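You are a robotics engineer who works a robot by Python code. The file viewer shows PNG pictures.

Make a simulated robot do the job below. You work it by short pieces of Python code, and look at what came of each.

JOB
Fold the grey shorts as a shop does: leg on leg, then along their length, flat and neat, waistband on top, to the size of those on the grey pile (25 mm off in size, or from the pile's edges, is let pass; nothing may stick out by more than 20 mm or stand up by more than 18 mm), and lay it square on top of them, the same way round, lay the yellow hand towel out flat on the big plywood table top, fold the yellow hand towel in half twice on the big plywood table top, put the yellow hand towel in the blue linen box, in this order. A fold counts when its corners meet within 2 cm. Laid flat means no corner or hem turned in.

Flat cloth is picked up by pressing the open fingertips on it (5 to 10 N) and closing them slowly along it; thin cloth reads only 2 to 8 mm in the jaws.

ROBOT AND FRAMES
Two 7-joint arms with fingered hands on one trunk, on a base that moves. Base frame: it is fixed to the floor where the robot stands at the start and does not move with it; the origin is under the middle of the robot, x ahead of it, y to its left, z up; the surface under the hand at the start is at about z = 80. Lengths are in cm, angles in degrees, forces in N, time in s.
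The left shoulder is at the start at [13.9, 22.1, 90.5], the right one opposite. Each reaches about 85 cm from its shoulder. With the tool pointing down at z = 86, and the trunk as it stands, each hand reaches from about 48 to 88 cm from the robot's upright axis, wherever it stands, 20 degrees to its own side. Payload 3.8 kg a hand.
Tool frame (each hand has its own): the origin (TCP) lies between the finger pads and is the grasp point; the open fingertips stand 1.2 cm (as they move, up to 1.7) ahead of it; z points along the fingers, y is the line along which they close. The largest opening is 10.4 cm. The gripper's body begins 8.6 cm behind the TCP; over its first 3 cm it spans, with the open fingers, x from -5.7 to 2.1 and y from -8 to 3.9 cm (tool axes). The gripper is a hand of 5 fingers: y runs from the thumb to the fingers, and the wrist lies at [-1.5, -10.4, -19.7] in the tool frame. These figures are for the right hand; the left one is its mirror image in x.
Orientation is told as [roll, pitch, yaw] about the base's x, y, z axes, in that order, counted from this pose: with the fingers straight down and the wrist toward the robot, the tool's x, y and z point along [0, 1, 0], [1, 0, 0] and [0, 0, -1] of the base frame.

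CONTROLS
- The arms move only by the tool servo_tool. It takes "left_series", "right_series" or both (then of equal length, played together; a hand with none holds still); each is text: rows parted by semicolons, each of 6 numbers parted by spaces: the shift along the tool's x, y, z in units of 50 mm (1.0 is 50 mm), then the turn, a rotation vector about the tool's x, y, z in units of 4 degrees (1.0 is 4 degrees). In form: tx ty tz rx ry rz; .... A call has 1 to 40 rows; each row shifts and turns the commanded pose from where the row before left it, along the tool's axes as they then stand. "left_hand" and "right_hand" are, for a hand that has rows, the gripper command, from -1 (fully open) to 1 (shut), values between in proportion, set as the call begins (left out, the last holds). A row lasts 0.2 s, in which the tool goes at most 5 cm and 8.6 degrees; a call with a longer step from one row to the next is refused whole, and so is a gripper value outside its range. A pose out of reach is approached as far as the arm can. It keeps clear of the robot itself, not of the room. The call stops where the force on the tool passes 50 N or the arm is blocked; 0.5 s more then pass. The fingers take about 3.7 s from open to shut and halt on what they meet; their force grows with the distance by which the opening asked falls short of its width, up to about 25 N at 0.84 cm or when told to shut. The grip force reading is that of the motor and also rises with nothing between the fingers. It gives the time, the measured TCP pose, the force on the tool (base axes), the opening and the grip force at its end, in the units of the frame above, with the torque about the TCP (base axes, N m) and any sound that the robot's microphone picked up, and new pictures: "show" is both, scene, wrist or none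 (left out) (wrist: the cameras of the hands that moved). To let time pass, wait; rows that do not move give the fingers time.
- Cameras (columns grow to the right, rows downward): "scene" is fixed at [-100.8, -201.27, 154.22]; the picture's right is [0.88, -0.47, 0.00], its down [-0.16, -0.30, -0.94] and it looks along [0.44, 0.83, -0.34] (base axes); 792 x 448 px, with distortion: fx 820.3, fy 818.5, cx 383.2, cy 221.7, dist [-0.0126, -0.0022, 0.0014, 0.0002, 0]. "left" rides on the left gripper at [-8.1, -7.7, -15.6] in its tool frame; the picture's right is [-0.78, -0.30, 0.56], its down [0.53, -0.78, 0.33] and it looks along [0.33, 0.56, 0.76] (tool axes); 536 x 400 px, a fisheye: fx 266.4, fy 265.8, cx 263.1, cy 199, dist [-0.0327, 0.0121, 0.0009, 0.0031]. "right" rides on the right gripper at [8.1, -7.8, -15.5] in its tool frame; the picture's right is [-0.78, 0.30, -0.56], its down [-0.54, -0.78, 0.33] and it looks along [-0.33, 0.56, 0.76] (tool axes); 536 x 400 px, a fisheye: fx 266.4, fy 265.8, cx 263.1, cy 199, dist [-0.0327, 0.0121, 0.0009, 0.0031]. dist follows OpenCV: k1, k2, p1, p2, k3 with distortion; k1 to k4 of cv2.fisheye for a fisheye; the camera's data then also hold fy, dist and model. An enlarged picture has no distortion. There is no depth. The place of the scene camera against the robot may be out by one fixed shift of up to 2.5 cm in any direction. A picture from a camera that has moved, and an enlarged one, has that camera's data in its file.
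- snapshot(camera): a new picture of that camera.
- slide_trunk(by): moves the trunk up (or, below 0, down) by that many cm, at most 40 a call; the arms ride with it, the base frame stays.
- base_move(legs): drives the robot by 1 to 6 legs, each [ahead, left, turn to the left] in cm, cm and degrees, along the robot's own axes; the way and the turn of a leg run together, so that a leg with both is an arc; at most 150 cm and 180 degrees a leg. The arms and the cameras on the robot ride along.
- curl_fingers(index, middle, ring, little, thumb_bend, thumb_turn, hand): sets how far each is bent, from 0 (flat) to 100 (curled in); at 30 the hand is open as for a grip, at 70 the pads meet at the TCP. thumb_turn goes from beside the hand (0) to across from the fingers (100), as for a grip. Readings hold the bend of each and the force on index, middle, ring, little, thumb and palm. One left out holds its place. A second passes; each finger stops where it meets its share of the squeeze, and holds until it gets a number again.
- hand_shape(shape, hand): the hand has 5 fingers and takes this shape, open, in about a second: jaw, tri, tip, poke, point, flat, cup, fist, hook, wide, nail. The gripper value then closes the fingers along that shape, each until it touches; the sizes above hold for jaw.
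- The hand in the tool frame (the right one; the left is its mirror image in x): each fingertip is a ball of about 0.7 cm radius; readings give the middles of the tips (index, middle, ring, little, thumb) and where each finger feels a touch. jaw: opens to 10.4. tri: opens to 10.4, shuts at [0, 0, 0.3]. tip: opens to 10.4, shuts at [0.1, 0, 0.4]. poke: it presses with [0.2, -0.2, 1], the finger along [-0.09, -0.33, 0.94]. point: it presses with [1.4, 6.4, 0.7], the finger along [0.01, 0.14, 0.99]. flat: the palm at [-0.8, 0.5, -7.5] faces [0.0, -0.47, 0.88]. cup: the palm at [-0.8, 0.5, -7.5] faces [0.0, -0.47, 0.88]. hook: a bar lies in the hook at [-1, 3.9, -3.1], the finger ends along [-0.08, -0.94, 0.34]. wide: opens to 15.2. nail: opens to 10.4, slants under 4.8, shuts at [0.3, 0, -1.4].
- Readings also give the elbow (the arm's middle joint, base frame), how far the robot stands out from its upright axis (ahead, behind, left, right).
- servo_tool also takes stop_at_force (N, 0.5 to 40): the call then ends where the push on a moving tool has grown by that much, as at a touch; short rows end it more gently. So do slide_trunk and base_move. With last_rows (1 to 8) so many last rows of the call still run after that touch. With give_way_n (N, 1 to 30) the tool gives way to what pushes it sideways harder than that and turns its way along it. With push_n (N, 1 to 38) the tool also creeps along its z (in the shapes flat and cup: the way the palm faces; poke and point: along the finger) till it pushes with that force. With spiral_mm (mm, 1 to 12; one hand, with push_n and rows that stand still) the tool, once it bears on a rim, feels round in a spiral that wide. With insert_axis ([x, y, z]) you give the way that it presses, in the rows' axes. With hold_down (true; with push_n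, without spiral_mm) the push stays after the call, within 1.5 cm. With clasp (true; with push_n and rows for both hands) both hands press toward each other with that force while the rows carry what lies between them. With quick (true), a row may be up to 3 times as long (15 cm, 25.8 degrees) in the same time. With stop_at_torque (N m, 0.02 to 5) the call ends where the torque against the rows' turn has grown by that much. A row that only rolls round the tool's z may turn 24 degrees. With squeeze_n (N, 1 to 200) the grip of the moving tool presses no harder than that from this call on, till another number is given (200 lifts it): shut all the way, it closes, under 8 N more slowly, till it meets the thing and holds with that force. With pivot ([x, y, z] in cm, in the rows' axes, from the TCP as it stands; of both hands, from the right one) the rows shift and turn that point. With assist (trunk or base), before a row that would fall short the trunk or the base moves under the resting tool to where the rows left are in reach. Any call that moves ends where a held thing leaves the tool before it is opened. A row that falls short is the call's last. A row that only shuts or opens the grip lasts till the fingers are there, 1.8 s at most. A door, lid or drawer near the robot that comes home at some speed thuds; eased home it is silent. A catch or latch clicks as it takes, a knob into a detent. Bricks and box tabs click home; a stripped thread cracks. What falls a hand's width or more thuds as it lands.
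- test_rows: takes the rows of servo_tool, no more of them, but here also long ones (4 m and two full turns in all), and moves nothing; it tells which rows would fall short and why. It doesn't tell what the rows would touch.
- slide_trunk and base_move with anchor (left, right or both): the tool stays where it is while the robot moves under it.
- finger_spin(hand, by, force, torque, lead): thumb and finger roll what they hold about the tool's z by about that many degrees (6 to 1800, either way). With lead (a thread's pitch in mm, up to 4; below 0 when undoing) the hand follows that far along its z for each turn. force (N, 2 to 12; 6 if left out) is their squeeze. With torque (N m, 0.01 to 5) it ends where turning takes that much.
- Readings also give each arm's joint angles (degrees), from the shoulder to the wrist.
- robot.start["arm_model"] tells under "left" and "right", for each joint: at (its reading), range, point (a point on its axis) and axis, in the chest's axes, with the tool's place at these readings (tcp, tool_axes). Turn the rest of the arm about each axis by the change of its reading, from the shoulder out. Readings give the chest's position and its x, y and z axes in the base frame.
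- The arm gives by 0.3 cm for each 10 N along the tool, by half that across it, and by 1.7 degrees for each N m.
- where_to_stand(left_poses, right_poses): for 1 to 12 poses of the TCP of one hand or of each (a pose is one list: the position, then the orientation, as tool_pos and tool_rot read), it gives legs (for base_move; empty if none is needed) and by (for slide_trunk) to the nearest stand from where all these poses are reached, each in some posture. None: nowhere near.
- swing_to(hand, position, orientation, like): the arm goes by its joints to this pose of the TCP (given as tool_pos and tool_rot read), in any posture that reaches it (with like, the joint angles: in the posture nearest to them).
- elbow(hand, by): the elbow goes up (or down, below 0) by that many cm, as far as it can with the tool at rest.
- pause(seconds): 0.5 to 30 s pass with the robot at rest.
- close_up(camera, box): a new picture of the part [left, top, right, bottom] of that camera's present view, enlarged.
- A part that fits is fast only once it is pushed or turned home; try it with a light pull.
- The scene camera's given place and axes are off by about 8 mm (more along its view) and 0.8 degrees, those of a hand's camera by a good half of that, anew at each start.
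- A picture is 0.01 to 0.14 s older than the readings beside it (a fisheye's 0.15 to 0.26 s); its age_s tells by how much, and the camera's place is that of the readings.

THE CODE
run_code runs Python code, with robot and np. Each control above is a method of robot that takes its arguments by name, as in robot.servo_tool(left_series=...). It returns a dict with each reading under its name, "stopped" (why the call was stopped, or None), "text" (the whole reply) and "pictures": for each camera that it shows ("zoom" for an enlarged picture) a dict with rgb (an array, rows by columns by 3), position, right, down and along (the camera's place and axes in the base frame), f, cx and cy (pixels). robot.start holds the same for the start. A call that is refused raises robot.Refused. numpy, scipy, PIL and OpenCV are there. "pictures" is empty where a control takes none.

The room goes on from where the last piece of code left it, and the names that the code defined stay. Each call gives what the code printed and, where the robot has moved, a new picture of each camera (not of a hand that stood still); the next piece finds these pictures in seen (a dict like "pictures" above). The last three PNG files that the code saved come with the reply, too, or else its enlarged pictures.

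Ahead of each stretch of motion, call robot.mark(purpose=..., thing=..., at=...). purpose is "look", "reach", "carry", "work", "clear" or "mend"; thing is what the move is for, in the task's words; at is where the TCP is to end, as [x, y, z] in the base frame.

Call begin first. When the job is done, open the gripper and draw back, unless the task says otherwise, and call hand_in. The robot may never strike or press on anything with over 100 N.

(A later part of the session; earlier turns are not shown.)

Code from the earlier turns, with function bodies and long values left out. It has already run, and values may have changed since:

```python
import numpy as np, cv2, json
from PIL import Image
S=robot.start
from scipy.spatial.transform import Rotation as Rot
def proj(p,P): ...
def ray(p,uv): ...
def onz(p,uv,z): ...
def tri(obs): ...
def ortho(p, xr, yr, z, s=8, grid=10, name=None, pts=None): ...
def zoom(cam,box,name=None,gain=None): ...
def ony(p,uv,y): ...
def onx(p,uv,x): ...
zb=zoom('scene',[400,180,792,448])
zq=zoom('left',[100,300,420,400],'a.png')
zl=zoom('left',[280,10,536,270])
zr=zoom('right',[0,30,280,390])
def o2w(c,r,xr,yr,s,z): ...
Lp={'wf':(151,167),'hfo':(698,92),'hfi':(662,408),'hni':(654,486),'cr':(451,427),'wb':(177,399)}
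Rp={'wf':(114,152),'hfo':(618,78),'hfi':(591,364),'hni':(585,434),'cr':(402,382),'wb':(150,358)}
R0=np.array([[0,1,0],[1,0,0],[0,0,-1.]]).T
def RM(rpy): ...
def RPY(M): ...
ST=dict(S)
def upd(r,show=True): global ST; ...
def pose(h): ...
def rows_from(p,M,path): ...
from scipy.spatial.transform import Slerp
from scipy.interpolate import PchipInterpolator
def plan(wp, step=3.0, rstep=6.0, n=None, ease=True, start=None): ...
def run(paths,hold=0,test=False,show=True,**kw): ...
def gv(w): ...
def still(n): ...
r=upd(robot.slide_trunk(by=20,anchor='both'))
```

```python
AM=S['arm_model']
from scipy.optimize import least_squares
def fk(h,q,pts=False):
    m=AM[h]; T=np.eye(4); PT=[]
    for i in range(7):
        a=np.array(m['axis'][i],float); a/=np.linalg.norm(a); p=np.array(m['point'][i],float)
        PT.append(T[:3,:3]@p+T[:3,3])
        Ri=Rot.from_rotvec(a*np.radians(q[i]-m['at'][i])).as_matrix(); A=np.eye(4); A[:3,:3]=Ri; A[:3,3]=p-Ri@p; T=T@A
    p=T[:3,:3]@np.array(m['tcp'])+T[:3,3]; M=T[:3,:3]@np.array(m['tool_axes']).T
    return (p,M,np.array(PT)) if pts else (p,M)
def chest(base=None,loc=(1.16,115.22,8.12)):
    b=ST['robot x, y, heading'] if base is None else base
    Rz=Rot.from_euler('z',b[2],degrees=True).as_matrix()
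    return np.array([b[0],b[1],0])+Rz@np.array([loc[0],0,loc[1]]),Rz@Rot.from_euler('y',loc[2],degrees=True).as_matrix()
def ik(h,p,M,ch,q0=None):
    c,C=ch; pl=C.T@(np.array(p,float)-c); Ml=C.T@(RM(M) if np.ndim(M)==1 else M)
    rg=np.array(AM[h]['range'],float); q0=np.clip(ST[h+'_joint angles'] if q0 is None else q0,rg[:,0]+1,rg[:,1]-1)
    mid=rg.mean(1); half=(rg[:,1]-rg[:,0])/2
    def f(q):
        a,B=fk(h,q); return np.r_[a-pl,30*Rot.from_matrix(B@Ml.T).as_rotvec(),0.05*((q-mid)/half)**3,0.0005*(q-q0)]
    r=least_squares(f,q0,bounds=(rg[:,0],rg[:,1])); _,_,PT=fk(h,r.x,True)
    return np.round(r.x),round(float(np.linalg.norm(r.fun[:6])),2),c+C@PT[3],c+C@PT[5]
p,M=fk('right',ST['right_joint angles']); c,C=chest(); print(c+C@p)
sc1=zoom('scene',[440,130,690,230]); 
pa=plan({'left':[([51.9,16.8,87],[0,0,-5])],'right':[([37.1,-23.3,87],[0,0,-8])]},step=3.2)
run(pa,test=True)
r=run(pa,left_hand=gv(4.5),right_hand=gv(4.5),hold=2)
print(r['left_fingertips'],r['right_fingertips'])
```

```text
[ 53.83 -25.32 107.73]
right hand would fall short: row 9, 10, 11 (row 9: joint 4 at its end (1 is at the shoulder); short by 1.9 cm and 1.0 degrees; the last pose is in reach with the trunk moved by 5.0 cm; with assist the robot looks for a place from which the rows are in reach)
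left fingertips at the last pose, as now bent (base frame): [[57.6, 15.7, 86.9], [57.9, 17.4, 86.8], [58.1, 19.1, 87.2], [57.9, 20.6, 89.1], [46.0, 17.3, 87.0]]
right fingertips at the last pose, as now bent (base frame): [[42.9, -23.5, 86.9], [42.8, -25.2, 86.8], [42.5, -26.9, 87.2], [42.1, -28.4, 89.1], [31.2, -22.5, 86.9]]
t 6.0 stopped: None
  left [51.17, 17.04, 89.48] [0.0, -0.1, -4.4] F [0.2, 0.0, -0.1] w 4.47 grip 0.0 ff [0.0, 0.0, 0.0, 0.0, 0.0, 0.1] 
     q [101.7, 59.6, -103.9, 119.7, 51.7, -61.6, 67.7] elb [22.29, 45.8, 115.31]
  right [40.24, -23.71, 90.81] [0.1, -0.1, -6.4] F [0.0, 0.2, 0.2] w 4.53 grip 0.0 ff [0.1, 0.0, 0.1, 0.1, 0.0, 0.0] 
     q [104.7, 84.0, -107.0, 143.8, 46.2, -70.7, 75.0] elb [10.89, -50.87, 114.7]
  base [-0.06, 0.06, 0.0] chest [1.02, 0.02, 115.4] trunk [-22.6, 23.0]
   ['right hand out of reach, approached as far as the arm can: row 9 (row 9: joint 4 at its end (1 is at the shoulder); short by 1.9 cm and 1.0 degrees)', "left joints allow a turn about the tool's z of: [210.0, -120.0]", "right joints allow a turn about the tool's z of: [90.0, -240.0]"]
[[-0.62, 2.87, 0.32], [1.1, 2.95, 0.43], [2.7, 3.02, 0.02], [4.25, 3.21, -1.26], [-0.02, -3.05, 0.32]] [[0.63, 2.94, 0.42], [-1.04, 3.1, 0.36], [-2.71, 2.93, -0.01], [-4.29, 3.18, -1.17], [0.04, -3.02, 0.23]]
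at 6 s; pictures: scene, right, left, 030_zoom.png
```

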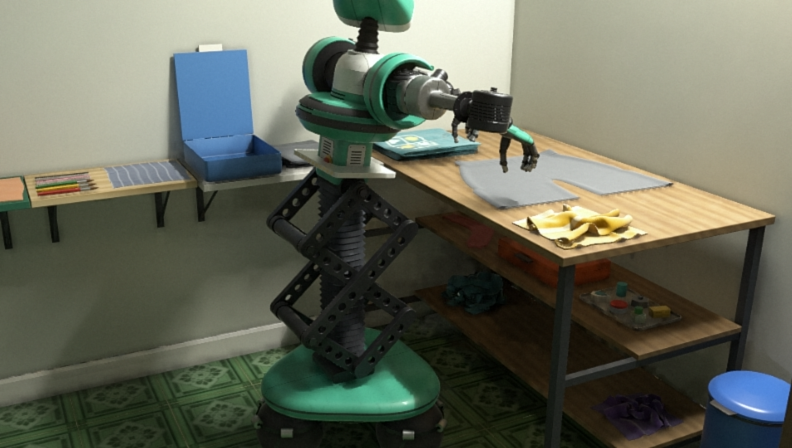

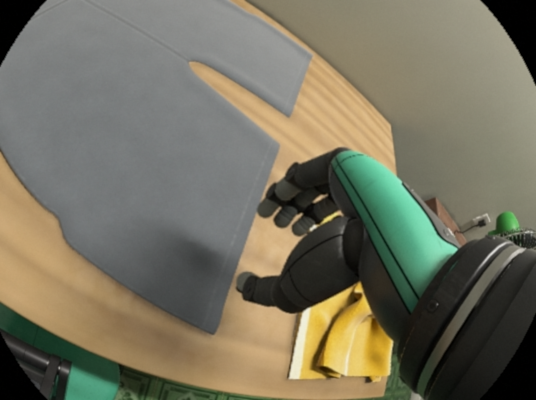

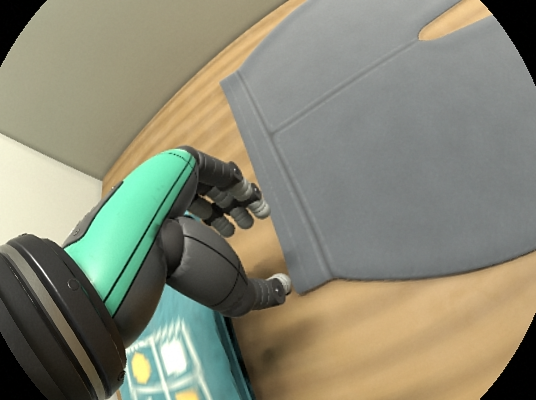

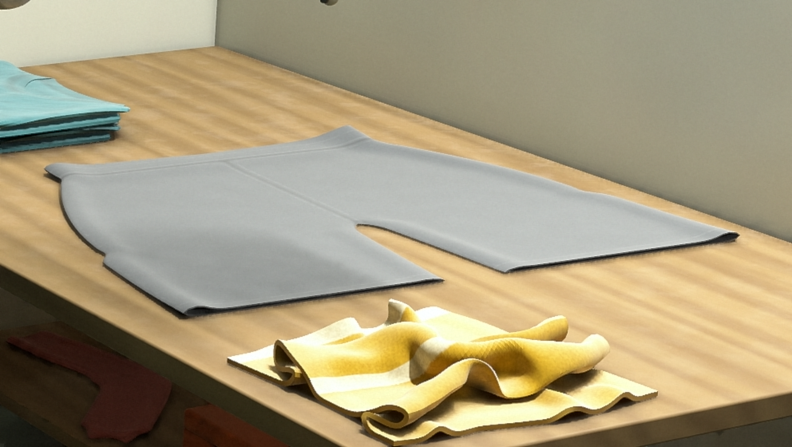

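```python
L1=seen['left'];R1=seen['right']; ST1=dict(ST)
zl1=zoom('left',[215,0,500,320]); zr1=zoom('right',[20,30,330,360])
ortho(zl1,(30,100),(-36,26),80.5,12,name='a.png',grid=5)
ortho(zr1,(22,102),(-64,22),80.5,11,name='b.png',grid=5)
zfl=zoom('left',[215,180,315,310]); zfr=zoom('right',[215,180,315,310])
ims=[]
for h,z in(('left',zfl),('right',zfr)):
    p,M=pose(h); im=z['rgb'].copy()
    for t in ST[h+'_fingertips']:
        X=p+M@np.array(t); u=proj(z,X)[0]; rr=0.7*z['f']/np.linalg.norm(X-z['position'])
        cv2.circle(im,(int(u[0]),int(u[1])),int(rr),(255,0,0),1)
    ims.append(im)
Image.fromarray(np.hstack(ims)).save('c.png')
```

```text
at 6 s; pictures: a.png, b.png, c.png
```

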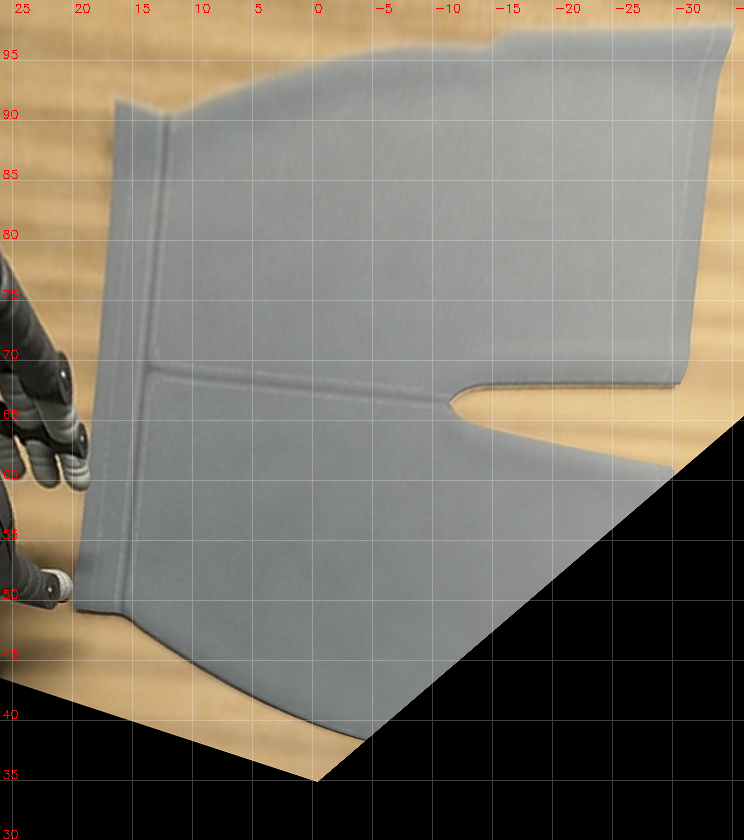

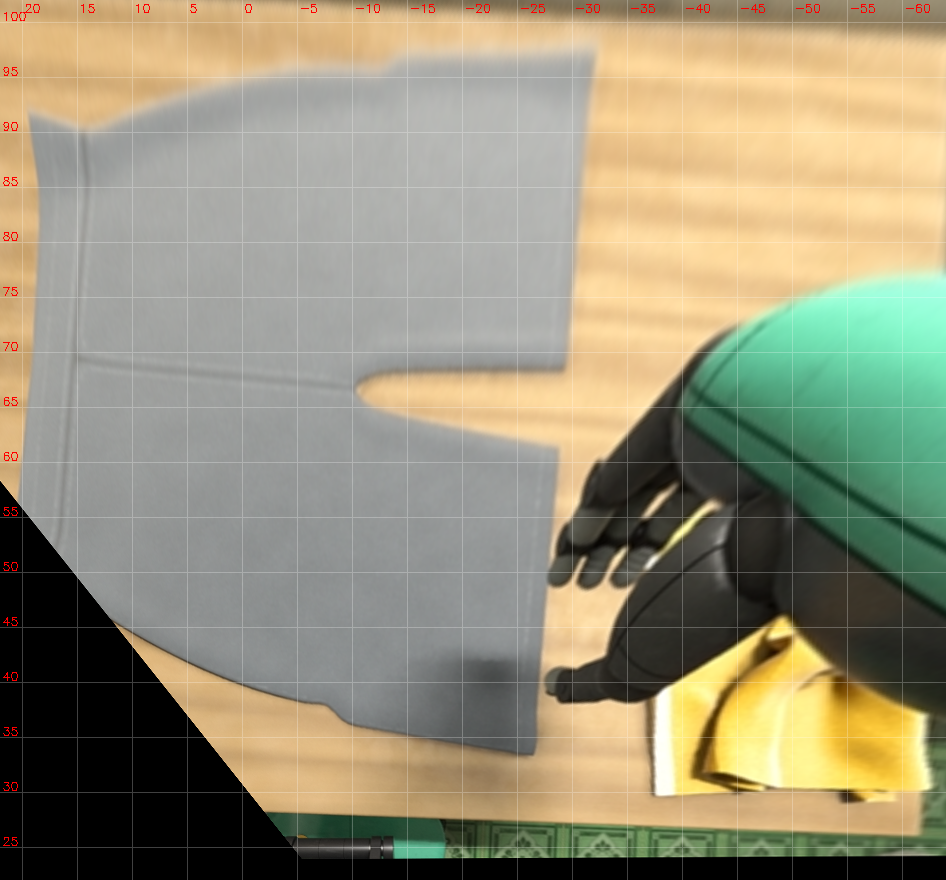

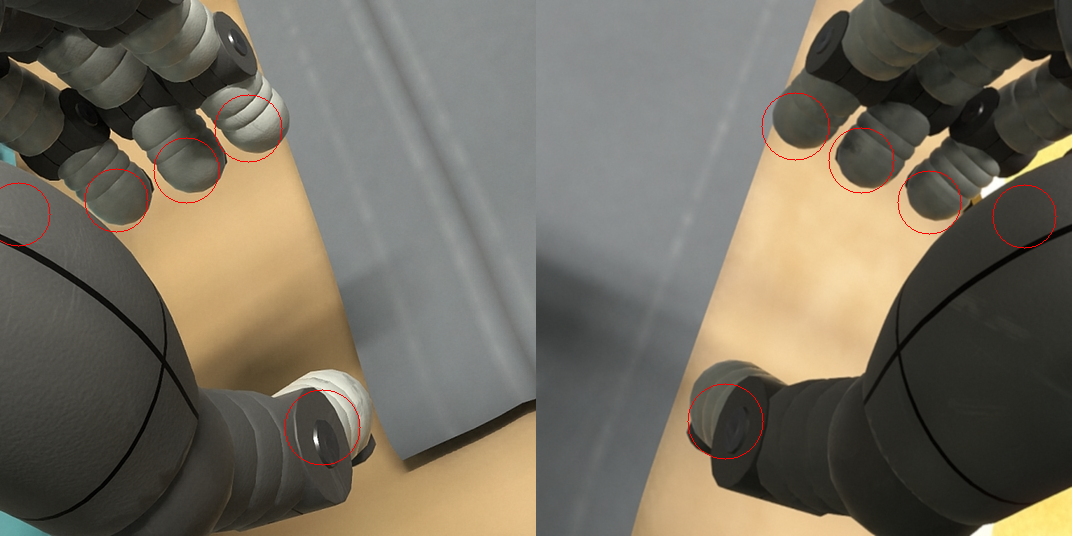

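```python
def pk(p,c,r,xr,yr,s,z=80.5): return proj(p,o2w(c,r,xr,yr,s,z))[0]
OBS=[]
def add(cam,p,M,d):
    for k,uv in d.items(): OBS.append((cam,p,M,k,np.array(uv,float)))
ML0=RM(S['left_tool_rot']);MR0=RM(S['right_tool_rot']);ML1=RM(ST1['left_tool_rot']);MR1=RM(ST1['right_tool_rot'])
add('left',zl,ML0,{k:pk(zl,*v,(25,105),(-40,30),11) for k,v in dict(Lp,wn=(111,613)).items()})
add('right',zr,MR0,{k:pk(zr,*v,(20,105),(-70,30),10) for k,v in dict(Rp,hno=(564,714),nt=(398,684),tc=(920,786)).items()})
add('left',zl1,ML1,{k:pk(zl1,*v,(30,100),(-36,26),12) for k,v in dict(wf=(115,97),wb=(147,369),cr=(449,404),hfo=(733,23),hfi=(682,383),wn=(76,609)).items()})
add('right',zr1,MR1,{k:pk(zr1,*v,(22,102),(-64,22),11) for k,v in dict(wf=(29,111),wb=(76,359),cr=(356,390),hfo=(597,49),hfi=(565,369),hni=(558,448),hno=(534,755),nt=(352,724),tc=(920,835)).items()})
add('scene',sc1,np.eye(3),dict(wn=(45,166),wb=(222,161),wf=(348,125),cr=(356,224),hni=(444,280),hfi=(505,271),hfo=(739,235),hno=(183,310),nt=(104,262)))
add('scene',zb,np.eye(3),dict(tc=(405,131)))
# known points: right thumb and left thumb tips in the scene camera
CAL={c:np.zeros(6) for c in('left','right','scene')}
def cal(p,cam,M=None,x=None):
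    x=CAL[cam] if x is None else x
    B=np.stack([p['right'],p['down'],p['along']],1); Bn=B@Rot.from_rotvec(np.radians(x[:3])).as_matrix()
    q=dict(p); q['right'],q['down'],q['along']=Bn.T; q['position']=np.array(p['position'])+B@x[3:]; return q
zs=zoom('scene',[430,100,560,190],'a.png')
KN=[]
def BA():
    keys=sorted({o[3] for o in OBS}); X0=[tri([(o[1],o[4]) for o in OBS if o[3]==k])[0] for k in keys]
    def f(x):
        cs=dict(zip(('left','right','scene'),x[:18].reshape(3,6))); X=dict(zip(keys,x[18:].reshape(-1,3))); e=[]
        for cam,p,M,k,uv in OBS:
            q=cal(p,cam,x=cs[cam]); d=X[k]-q['position']; e+=list(np.cross(d,ray(q,uv))/0.25)
        for cam,p,Xk,uv in KN:
            q=cal(p,cam,x=cs[cam]); e+=list(np.cross(Xk-q['position'],ray(q,uv))/0.4)
        for c in('left','right'): e+=list(cs[c][:3]/0.5)+list(cs[c][3:]/0.35)
        e+=list(cs['scene'][:3]/0.8)+list(cs['scene'][3:]/1.8)
        return np.array(e)
    r=least_squares(f,np.r_[np.zeros(18),np.ravel(X0)],loss='soft_l1')
    for c,v in zip(('left','right','scene'),r.x[:18].reshape(3,6)): CAL[c]=v; print(c,v)
    X=dict(zip(keys,r.x[18:].reshape(-1,3))); print('rms',np.sqrt(np.mean(r.fun**2)))
    for k in keys: print(k,X[k])
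    return X
XS=BA()
im=zs['rgb'].copy()
for h in('left','right'):
    p,M=pose(h)
    for t in ST[h+'_fingertips']:
        u=proj(cal(zs,'scene'),p+M@np.array(t))[0]; cv2.circle(im,(int(u[0]),int(u[1])),12,(255,0,0),1)
Image.fromarray(im).save('a.png')
```

```text
left [-0.28  0.26 -0.46 -0.05  0.16  0.47]
right [-0.65  0.24 -0.31  0.18  0.08 -0.36]
scene [ 0.29  1.01 -0.16  0.34  0.74 -0.37]
rms 0.35522878125106555
cr [ 66.17 -10.72  80.49]
hfi [ 68.02 -29.75  80.64]
hfo [ 95.91 -32.37  81.06]
hni [ 61.05 -29.16  80.53]
hno [ 32.97 -26.75  81.23]
nt [ 35.91 -10.25  80.68]
tc [ 25.17 -63.5   80.42]
wb [68.31 14.04 80.79]
wf [87.34 16.33 82.05]
wn [48.96 19.55 81.19]
at 6 s; pictures: a.png
```

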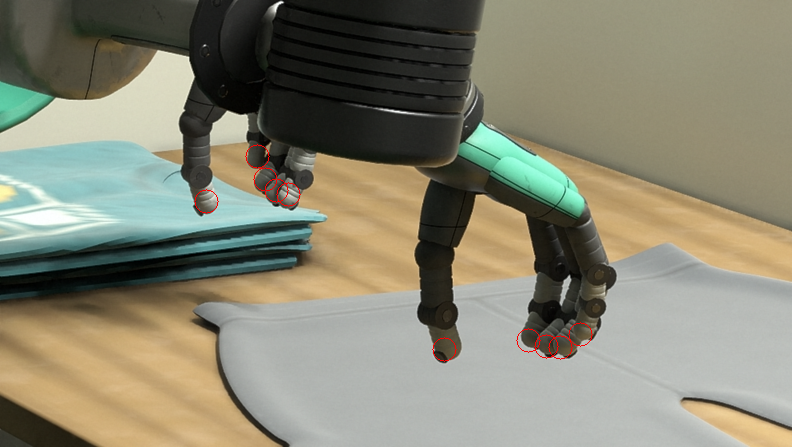

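```python
for b in(-18,-20,-22):
    ch=chest([b,0,0]); print(b)
    print(' L',ik('left',[51.6,16.5,81],[0,0,-5],ch)[:2])
    print(' R',ik('right',[36.2,-23.6,81],[0,0,-8],ch)[:2])
    for x,z in((20,90),(21,93),(22,95)): print(' R',x,z,ik('right',[x,-23.6,z],[0,0,-5],ch)[:2])
for b in(0,4,8):
    ch=chest([b,0,0]); print(b)
    for pit in(0,15,30):
        print(' R',pit,ik('right',[75,-29,82],[0,pit,-5],ch)[:2],' L',ik('left',[67,13,82],[0,pit,-5],ch)[:2])
print('mid-line pinch')
for b in([0,-40,45],[5,-45,50],[5,-35,45],[8,-45,60]):
    ch=chest(b); print(b)
    for yaw in(85,):
        print(' R',ik('right',[73,-8,81],[0,0,yaw],ch),'\n L',ik('left',[50,-6,81],[0,0,yaw],ch))
```

```text
-18
 L (array([ 85.,  30., -92.,  63.,  60., -46.,  40.]), 0.0)
 R (array([ 84.,  60., -97., 109.,  40., -59.,  74.]), 0.0)
 R 20 90 (array([  6.,  47.,  -3., 144.,  31., -95.,  42.]), 1.72)
 R 21 93 (array([ 16.,  62.,  -8., 144.,  43., -92.,  53.]), 1.22)
 R 22 95 (array([ 35.,  78., -26., 144.,  53., -83.,  63.]), 0.45)
-20
 L (array([ 84.,  25., -90.,  54.,  63., -45.,  34.]), 0.0)
 R (array([ 85.,  58., -97., 104.,  42., -58.,  72.]), 0.0)
 R 20 90 (array([ 88.,  85., -91., 144.,  45., -70.,  73.]), 0.04)
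 R 21 93 (array([ 97.,  84., -93., 143.,  52., -73.,  70.]), 0.0)
 R 22 95 (array([100.,  82., -92., 141.,  56., -74.,  69.]), 0.0)
-22
 L (array([ 84.,  19., -87.,  42.,  66., -44.,  26.]), 0.0)
 R (array([ 85.,  55., -96.,  99.,  44., -56.,  70.]), 0.0)
 R 20 90 (array([ 93.,  82., -96., 140.,  46., -70.,  72.]), 0.0)
 R 21 93 (array([ 97.,  81., -94., 139.,  52., -72.,  70.]), 0.0)
 R 22 95 (array([100.,  79., -92., 137.,  56., -74.,  68.]), 0.0)
0
 R 0 (array([ 84.,  24., -83.,  32.,  71., -44.,  19.]), 0.0)  L (array([ 86.,  31., -93.,  72.,  55., -50.,  50.]), 0.0)
 R 15 (array([  90.,   12., -108.,   11.,  106.,  -53.,    4.]), 3.26)  L (array([ 86.,  20., -88.,  51.,  72., -62.,  30.]), 0.0)
 R 30 (array([  91.,   12., -104.,   11.,  102.,  -64.,    4.]), 7.73)  L (array([ 88.,  -1., -79.,  11.,  76., -73.,   7.]), 1.52)
4
 R 0 (array([ 85.,  38., -90.,  57.,  65., -45.,  35.]), 0.0)  L (array([ 86.,  37., -95.,  85.,  50., -53.,  57.]), 0.0)
 R 15 (array([ 86.,  13., -76.,  12.,  75., -59.,   4.]), 0.03)  L (array([ 87.,  29., -91.,  68.,  69., -63.,  40.]), 0.0)
 R 30 (array([  90.,   13., -105.,   11.,  104.,  -67.,    3.]), 4.56)  L (array([ 87.,  14., -86.,  40.,  79., -76.,  22.]), 0.0)
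8
 R 0 (array([ 86.,  47., -93.,  73.,  59., -47.,  45.]), 0.0)  L (array([ 86.,  43., -95.,  96.,  46., -56.,  63.]), 0.0)
 R 15 (array([ 85.,  35., -86.,  52.,  75., -61.,  25.]), 0.0)  L (array([ 88.,  35., -93.,  82.,  67., -64.,  47.]), 0.0)
 R 30 (array([ 89.,  13., -94.,  11.,  93., -72.,   3.]), 1.4)  L (array([ 87.,  25., -90.,  61.,  80., -75.,  33.]), 0.0)
mid-line pinch
[0, -40, 45]
 R (array([ 85.,  19., -88.,  11., 123., -53., -62.]), 2.56, array([ 43.55, -36.94, 108.23]), array([ 70.84, -19.99, 101.01])) 
 L (array([ 81., -23., -90.,  31.,  39., -85., 100.]), 0.07, array([ 15.34, -13.39, 107.12]), array([ 47.52, -16.27, 100.73]))
[5, -45, 50]
 R (array([ 82.,  18., -59.,  11.,  92., -55., -55.]), 0.07, array([ 48.02, -38.1 , 108.05]), array([ 73.51, -18.58, 100.74])) 
 L (array([ 84., -12., -96.,  49.,  44., -86., 103.]), 0.0, array([ 15.64, -12.11, 107.48]), array([ 47.6 , -16.28, 100.72]))
[5, -35, 45]
 R (array([ 74.,  40., -67.,  50.,  95., -53., -41.]), 0.0, array([ 51.83, -42.76, 105.68]), array([ 73.58, -18.53, 100.73])) 
 L (array([ 85., -12., -99.,  61.,  48., -95., 117.]), 0.0, array([ 18.35,  -2.83, 107.66]), array([ 47.6 , -16.28, 100.72]))
[8, -45, 60]
 R (array([ 73.,  53., -73.,  60.,  95., -46., -27.]), 0.0, array([ 57.59, -46.6 , 107.11]), array([ 73.58, -18.53, 100.73])) 
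 L (array([ 82., -21., -95.,  46.,  41., -84.,  99.]), 0.0, array([ 15.32, -14.39, 106.99]), array([ 47.6 , -16.28, 100.72]))
at 6 s; pictures: none, as the robot has not moved
```

```python
robot.mark(purpose='reach',thing='grey shorts',at=[36.4,-23.6,81.5])
r=upd(robot.base_move(legs=[[-21,0,0]],anchor='both'))
pa=plan({'left':[([51.6,16.4,83.2],[0,0,-5])],'right':[([36.6,-23.7,83.2],[0,0,-8])]},step=2.5)
r=run(pa,hold=1)
zfl=zoom('left',[200,170,340,320]); zfr=zoom('right',[190,170,330,320])
Image.fromarray(np.hstack([zfl['rgb'],zfr['rgb']])).save('a.png')
zs=zoom('scene',[440,130,580,215],'b.png')
```

```text
t 11.1 stopped: None
  left [51.29, 16.94, 89.55] [0.0, -0.1, -4.4] F [-0.1, 0.1, 0.1] w 4.47 grip 0.1 ff [0.0, 0.0, 0.0, 0.1, 0.0, 0.1] 
     q [96.2, 27.4, -97.7, 57.4, 73.4, -49.4, 34.1] elb [11.31, 32.9, 113.68]
  right [40.31, -23.75, 90.83] [0.1, -0.2, -6.4] F [-0.1, 0.3, -0.1] w 4.53 grip 0.1 ff [0.0, 0.0, 0.1, 0.0, 0.1, 0.1] 
     q [105.2, 52.7, -106.3, 96.1, 60.6, -57.1, 61.6] elb [3.9, -43.69, 116.59]
  base [-20.61, 0.02, -0.1] chest [-19.93, 0.0, 115.43] trunk [-22.7, 22.9]
t 12.8 stopped: None
  left [51.6, 16.48, 83.21] [0.0, 0.0, -4.8] F [-0.1, 0.1, 0.1] w 4.47 grip 0.0 ff [0.1, 0.1, 0.0, 0.1, 0.0, 0.0] 
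     q [89.6, 23.5, -97.5, 50.7, 71.2, -43.6, 33.1] elb [11.71, 31.1, 110.4]
  right [36.6, -23.7, 83.2] [0.1, -0.1, -8.0] F [-0.1, -0.1, 0.0] w 4.53 grip 0.0 ff [0.0, 0.0, 0.0, 0.0, 0.1, 0.1] 
     q [98.5, 55.1, -110.3, 102.1, 48.1, -54.0, 74.0] elb [3.0, -44.51, 114.1]
  base [-20.6, 0.02, -0.1] chest [-19.91, -0.01, 115.42] trunk [-22.7, 22.9]
   ["left joints allow a turn about the tool's z of: [30.0, -50.0]", "right joints allow a turn about the tool's z of: [140.0, -40.0]"]
at 13 s; pictures: scene, right, left, a.png, b.png
```

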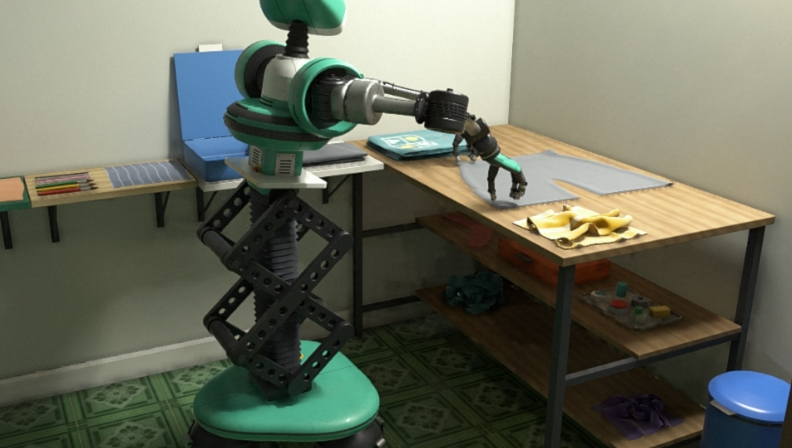

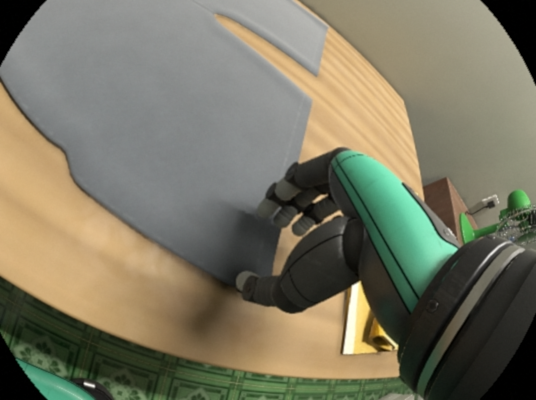

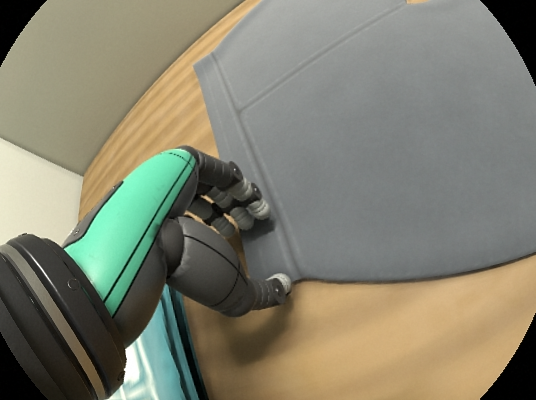

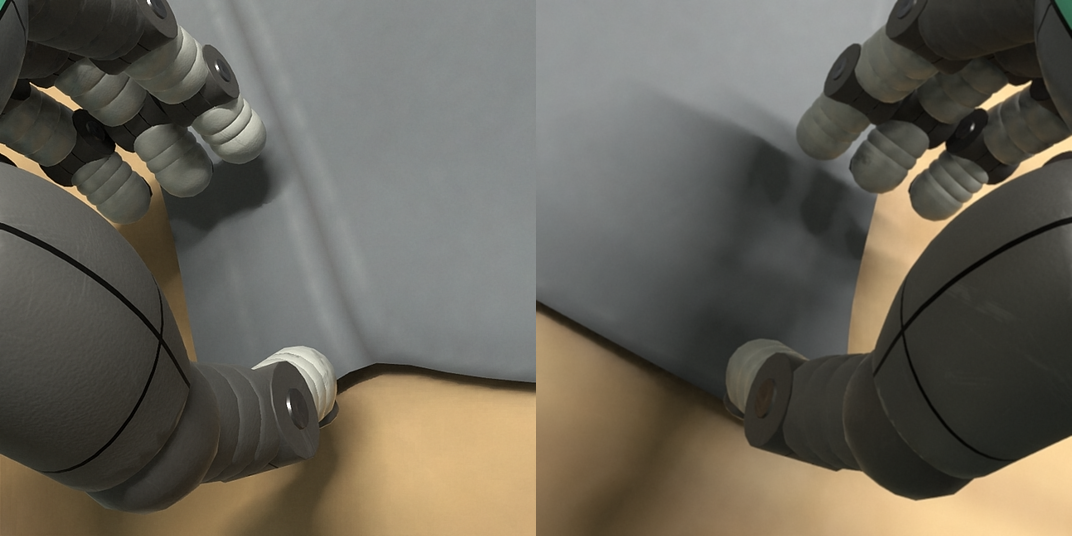

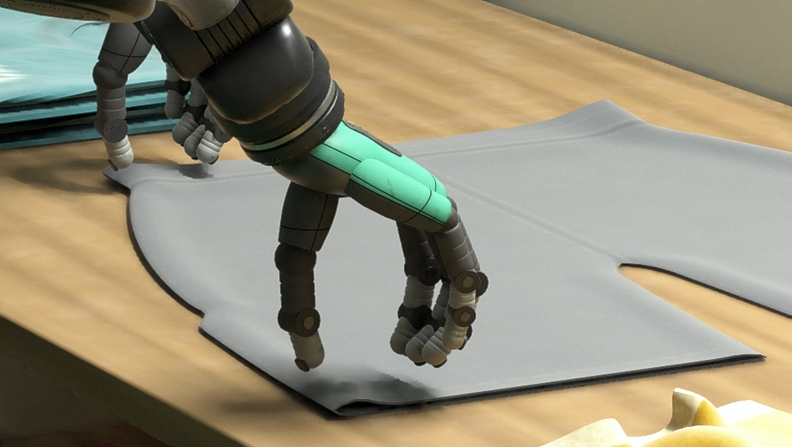

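```python
zpile=zoom('scene',[265,125,395,195],'c.png')
pa=plan({'left':[([51.5,16.5,81.7],[0,0,-5])],'right':[([36.6,-23.7,81.7],[0,0,-8])]},n=3,ease=False)
r=run(pa,hold=3,push_n=6)
r=upd(robot.servo_tool(left_series=still(12),right_series=still(12),left_hand=1,right_hand=1,push_n=6))
print(r['left_fingertips'],r['right_fingertips'])
zfl=zoom('left',[200,170,340,320]); zfr=zoom('right',[190,170,330,320])
Image.fromarray(np.hstack([zfl['rgb'],zfr['rgb']])).save('a.png')
zs=zoom('scene',[440,130,580,215],'b.png')
```

```text
t 14.5 stopped: None
  left [51.54, 16.41, 81.89] [-0.1, -0.7, -5.4] F [0.4, 0.3, 6.8] w 4.59 grip 0.0 ff [0.0, 0.0, 0.1, 0.0, 0.1, 0.0] 
     q [87.9, 23.0, -97.2, 49.6, 70.2, -41.7, 32.7] elb [11.6, 30.8, 109.59]
  right [36.67, -23.69, 81.27] [-0.1, -0.6, -8.0] F [-0.9, -0.2, 7.0] w 4.47 grip 0.0 ff [0.0, 0.0, 0.1, 0.0, 0.1, 0.0] 
     q [95.8, 53.9, -110.4, 100.3, 45.1, -52.5, 75.7] elb [3.4, -44.09, 113.1]
  base [-20.6, 0.02, -0.2] chest [-20.1, 0.03, 115.45] trunk [-22.7, 22.9]
   ["left joints allow a turn about the tool's z of: [30.0, -50.0]", "right joints allow a turn about the tool's z of: [130.0, -30.0]"]
t 19.2 stopped: None
  left [51.51, 16.34, 82.09] [-0.1, -0.2, -5.4] F [-1.3, 0.1, 6.4] w 0.0 grip 25.4 ff [0.1, 0.0, 0.0, 0.0, 0.0, 0.0] 
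     q [88.0, 22.8, -96.9, 49.4, 70.7, -42.4, 32.2] elb [11.59, 30.69, 109.71]
  right [36.65, -23.53, 81.46] [0.0, -0.2, -7.8] F [0.5, 1.8, 5.8] w 0.0 grip 25.1 ff [0.0, 0.0, 0.1, 0.1, 0.1, 0.1] 
     q [96.0, 53.9, -110.2, 100.3, 45.9, -52.5, 75.2] elb [3.41, -44.09, 113.19]
  base [-20.6, 0.02, -0.1] chest [-20.08, 0.05, 115.45] trunk [-22.7, 22.9]
   ["left joints allow a turn about the tool's z of: [30.0, -50.0]", "right joints allow a turn about the tool's z of: [130.0, -30.0]"]
[[-0.68, 0.52, 0.46], [1.01, 0.63, 0.4], [2.89, -0.02, 0.14], [4.34, 0.19, -1.17], [-0.04, -1.05, 0.4]] [[0.59, 0.51, 0.38], [-1.08, 0.54, 0.46], [-2.6, -0.02, 0.13], [-4.26, 0.19, -1.19], [-0.06, -0.78, 0.29]]
at 19 s; pictures: scene, right, left, c.png, a.png, b.png
```

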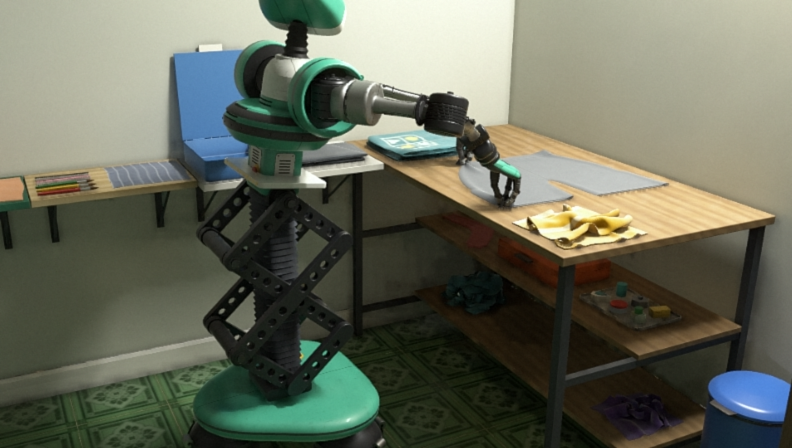

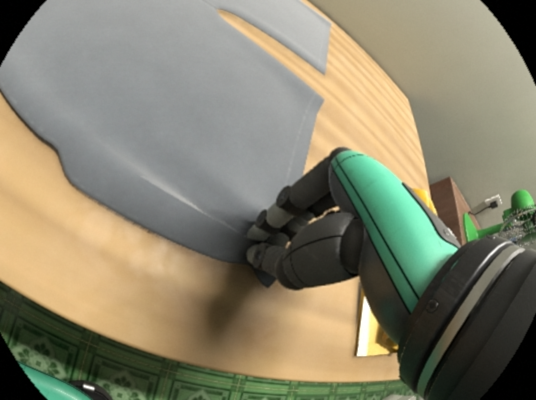

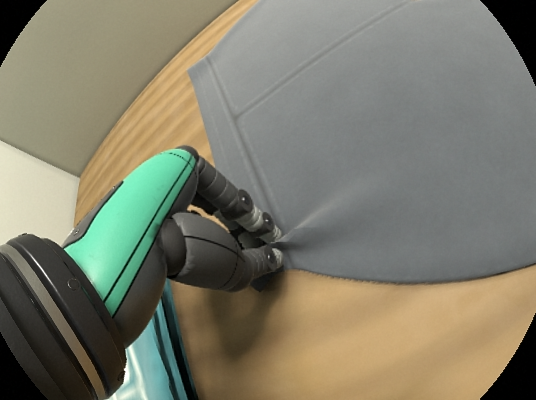

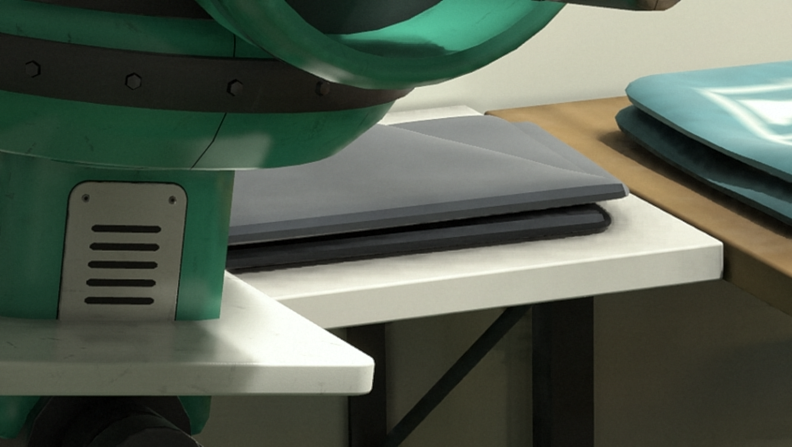

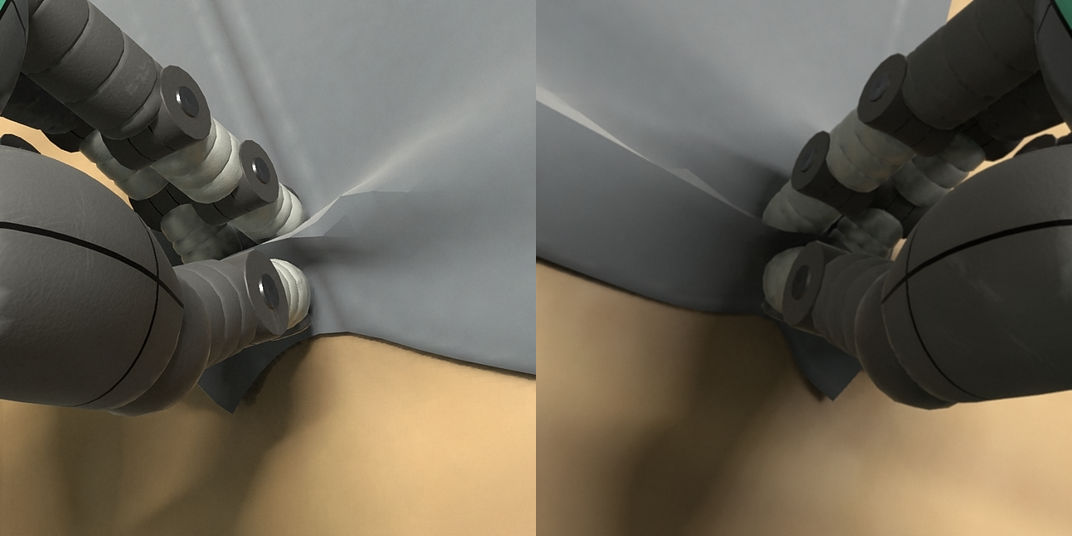

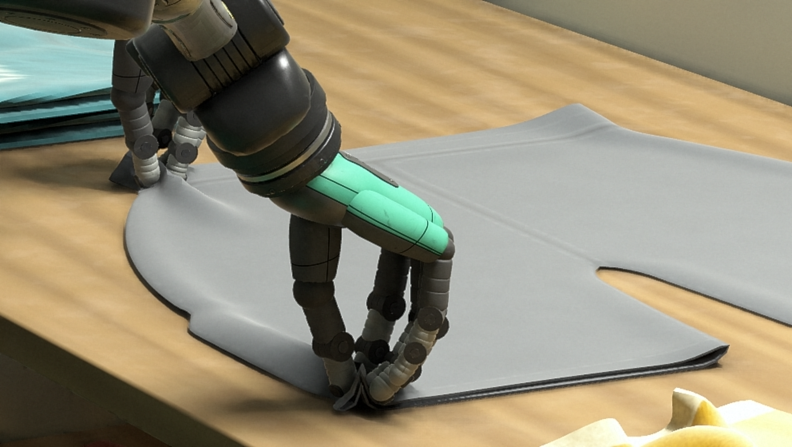

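```python
robot.mark(purpose='work',thing='grey shorts',at=[21,-22,90])
pa=plan({'left':[([50.8,16.4,84.5],[0,0,-5]),([44,17,87],[0,0,-5]),([35.3,17.8,87.5],[0,0,-5])],
         'right':[([36,-23.5,84.5],[0,0,-8]),([29.5,-22.9,89],[0,0,-7]),([21,-22.1,90.5],[0,0,-6])]},step=1.5)
r=run(pa,hold=1)
def hz(h,box,name=None):
    return cal(zoom(h,box,name),h)
zs=cal(zoom('scene',[410,120,650,240],'c.png'),'scene')
zl=hz('left',[215,0,500,320]); zr=hz('right',[20,0,330,330])
ortho(zl,(15,85),(-36,26),80.5,10,name='a.png',grid=5)
ortho(zr,(15,85),(-40,26),80.5,10,name='b.png',grid=5)
```

```text
t 22.9 stopped: None
  left [35.35, 17.9, 87.15] [0.1, 0.1, -4.8] F [-0.1, -0.9, -0.4] w 0.0 grip 24.9 ff [0.0, 0.0, 0.0, 0.0, 0.0, 0.1] 
     q [95.5, 54.3, -100.4, 106.7, 52.6, -56.7, 61.1] elb [3.4, 44.1, 113.71]
  right [21.04, -22.15, 90.0] [0.1, 0.1, -6.4] F [0.6, 0.9, -0.6] w 0.0 grip 25.2 ff [0.1, 0.0, 0.0, 0.0, 0.1, 0.0] 
     q [103.2, 77.4, -106.9, 139.9, 45.2, -70.9, 78.4] elb [-6.9, -50.0, 115.0]
  base [-20.6, 0.02, -0.1] chest [-19.94, 0.03, 115.55] trunk [-22.7, 22.9]
   ["left joints allow a turn about the tool's z of: [160.0, -150.0]", "right joints allow a turn about the tool's z of: [100.0, -240.0]"]
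at 23 s; pictures: scene, right, left, c.png, a.png, b.png
```

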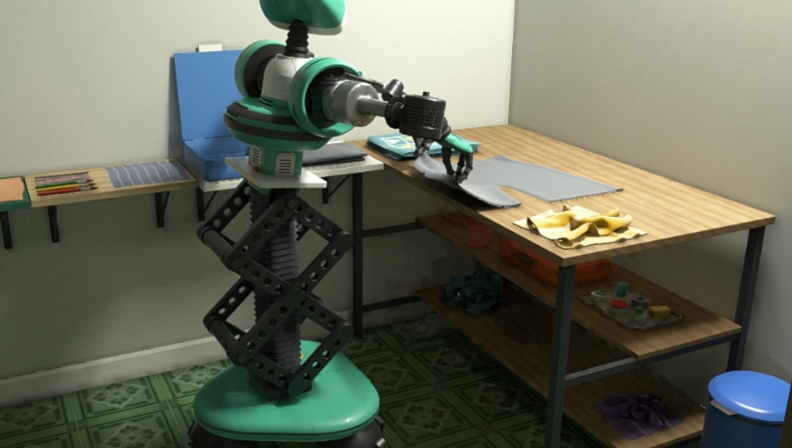

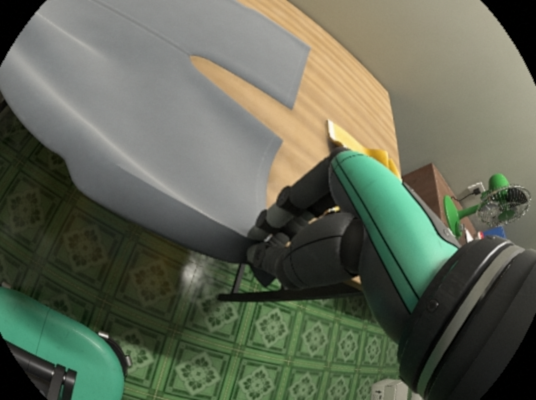

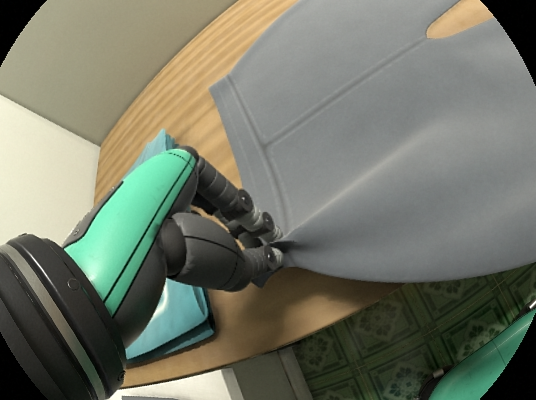

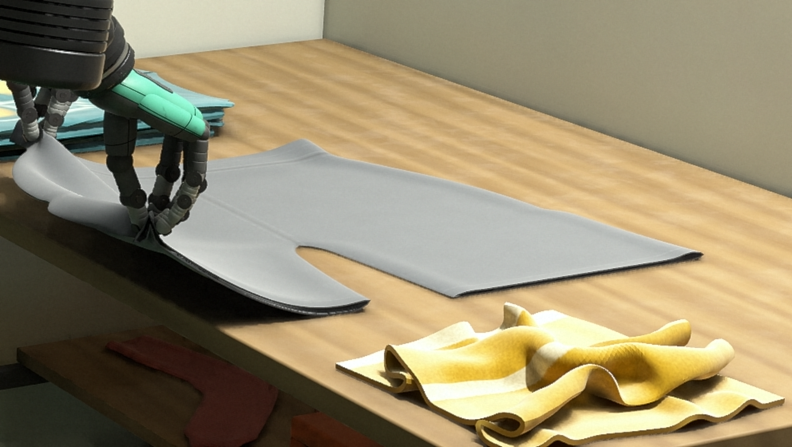

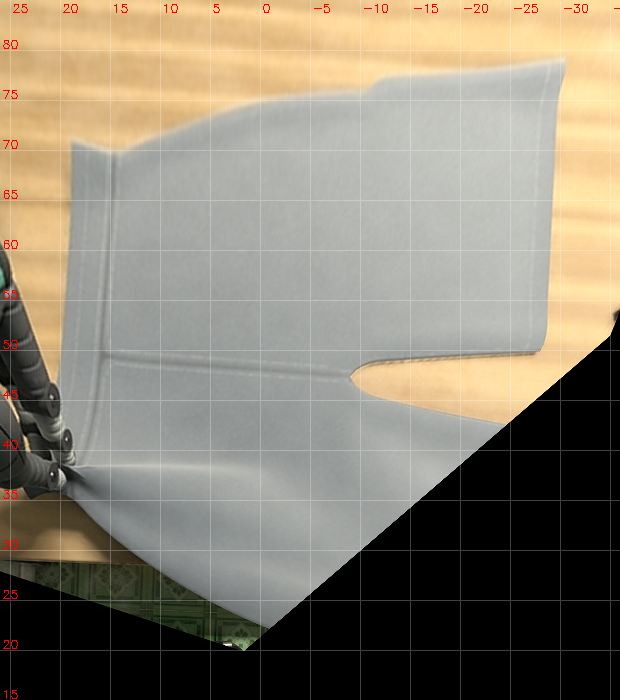

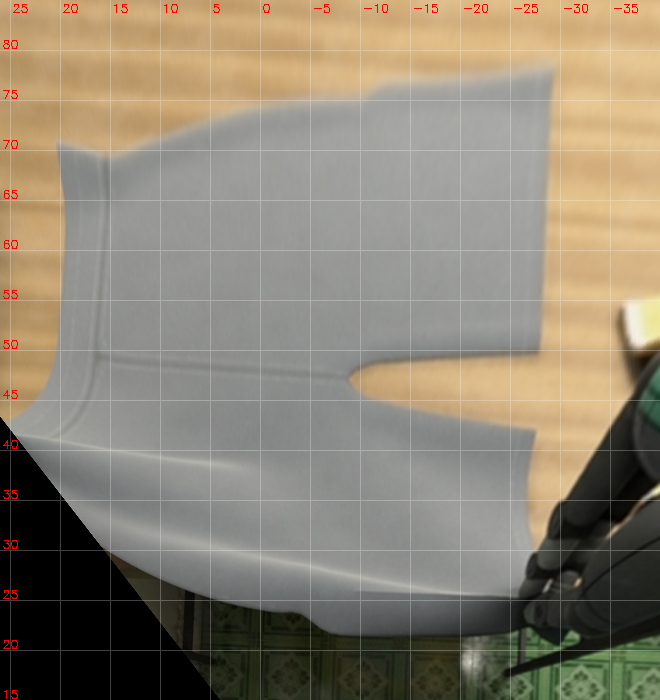

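```python
def o2p(p,c,r,xr,yr,s,z=80.5): return (p,pk(p,c,r,xr,yr,s,z))
for k,a,b,c in(('wf',(72,139),(57,142),(301,139)),('hfo',(565,59),(555,65),(703,254)),('cr',(350,378),(348,379),(296,248)),('hfi',(540,351),(539,352),(454,296))):
    print(k,tri([o2p(zl,*a,(15,85),(-36,26),10),o2p(zr,*b,(15,85),(-40,26),10),(zs,c)]))
nn=np.array([0.997,-0.077,0]); CL=np.array([49.3,16.9,80.9]); CR=np.array([46.15,-23.9,80.9]); up=np.array([0,0,1.])
def arc(C,r,th): th=np.radians(th); return C-nn*r*np.cos(th)+up*r*np.sin(th)
ths=[40,57,74,90]
pa=plan({'left':[(arc(CL,15.0,t),[0,0,-4.5]) for t in ths],'right':[(arc(CR,26.8,t),[0,0,-5]) for t in ths]},step=2.5)
t=run(pa,test=True)
if 'fall short' not in t['text']:
    robot.mark(purpose='work',thing='grey shorts',at=[72,-26,83])
    r=run(pa)
    r=upd(robot.base_move(legs=[[25,0,0]],anchor='both'))
    zs=cal(zoom('scene',[410,60,650,240],'c.png'),'scene')
```

```text
wf (array([67.48, 18.21, 82.06]), [0.22, 0.12, 0.15])
hfo (array([ 77.75, -29.38,  80.95]), [0.13, 0.17, 0.05])
cr (array([47.05, -8.86, 80.45]), [0.16, 0.09, 0.22])
hfi (array([ 49.84, -27.9 ,  80.57]), [0.01, 0.08, 0.1])
every row is in reach
left fingertips at the last pose, as now bent (base frame): [[49.8, 16.1, 95.5], [49.9, 17.8, 95.6], [49.5, 19.6, 95.9], [49.8, 21.1, 97.2], [48.3, 16.8, 95.6]]
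right fingertips at the last pose, as now bent (base frame): [[46.7, -23.3, 107.3], [46.5, -24.9, 107.3], [45.9, -26.5, 107.6], [46.0, -28.1, 108.9], [45.4, -23.7, 107.4]]
t 27.5 stopped: None
  left [49.31, 16.82, 95.93] [0.0, 0.2, -4.5] F [-0.3, -0.8, -0.2] w 0.0 grip 24.9 ff [0.0, 0.0, 0.0, 0.1, 0.1, 0.1] 
     q [100.2, 32.3, -92.5, 66.7, 71.7, -58.3, 35.9] elb [10.3, 35.2, 115.9]
  right [46.14, -23.81, 107.68] [0.0, 0.1, -4.9] F [-0.1, 0.9, -0.9] w 0.0 grip 24.8 ff [0.0, 0.0, 0.1, 0.0, 0.1, 0.0] 
     q [115.1, 41.6, -95.6, 73.9, 77.8, -69.9, 39.7] elb [6.79, -39.3, 121.68]
  base [-20.6, 0.02, -0.1] chest [-19.89, 0.0, 115.5] trunk [-22.7, 22.9]
   ["left joints allow a turn about the tool's z of: [50.0, -70.0]", "right joints allow a turn about the tool's z of: [80.0, -70.0]"]
t 33.0 stopped: None
  left [49.28, 17.08, 95.91] [0.0, 0.1, -4.2] F [-0.2, -0.7, -0.1] w 0.0 grip 24.8 ff [0.1, 0.0, 0.0, 0.1, 0.0, 0.0] 
     q [105.4, 67.3, -96.1, 133.5, 58.9, -72.2, 67.3] elb [22.79, 47.99, 116.4]
  right [46.27, -23.62, 107.68] [0.0, 0.2, -4.6] F [0.0, 0.7, -0.5] w 0.0 grip 25.1 ff [0.0, 0.0, 0.0, 0.0, 0.0, 0.0] 
     q [123.0, 78.3, -89.6, 134.7, 78.9, -86.2, 61.0] elb [17.27, -50.01, 118.61]
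  base [3.96, 0.26, 0.2] chest [5.17, 0.02, 115.4] trunk [-22.7, 23.0]
at 33 s; pictures: scene, right, left, c.png
```

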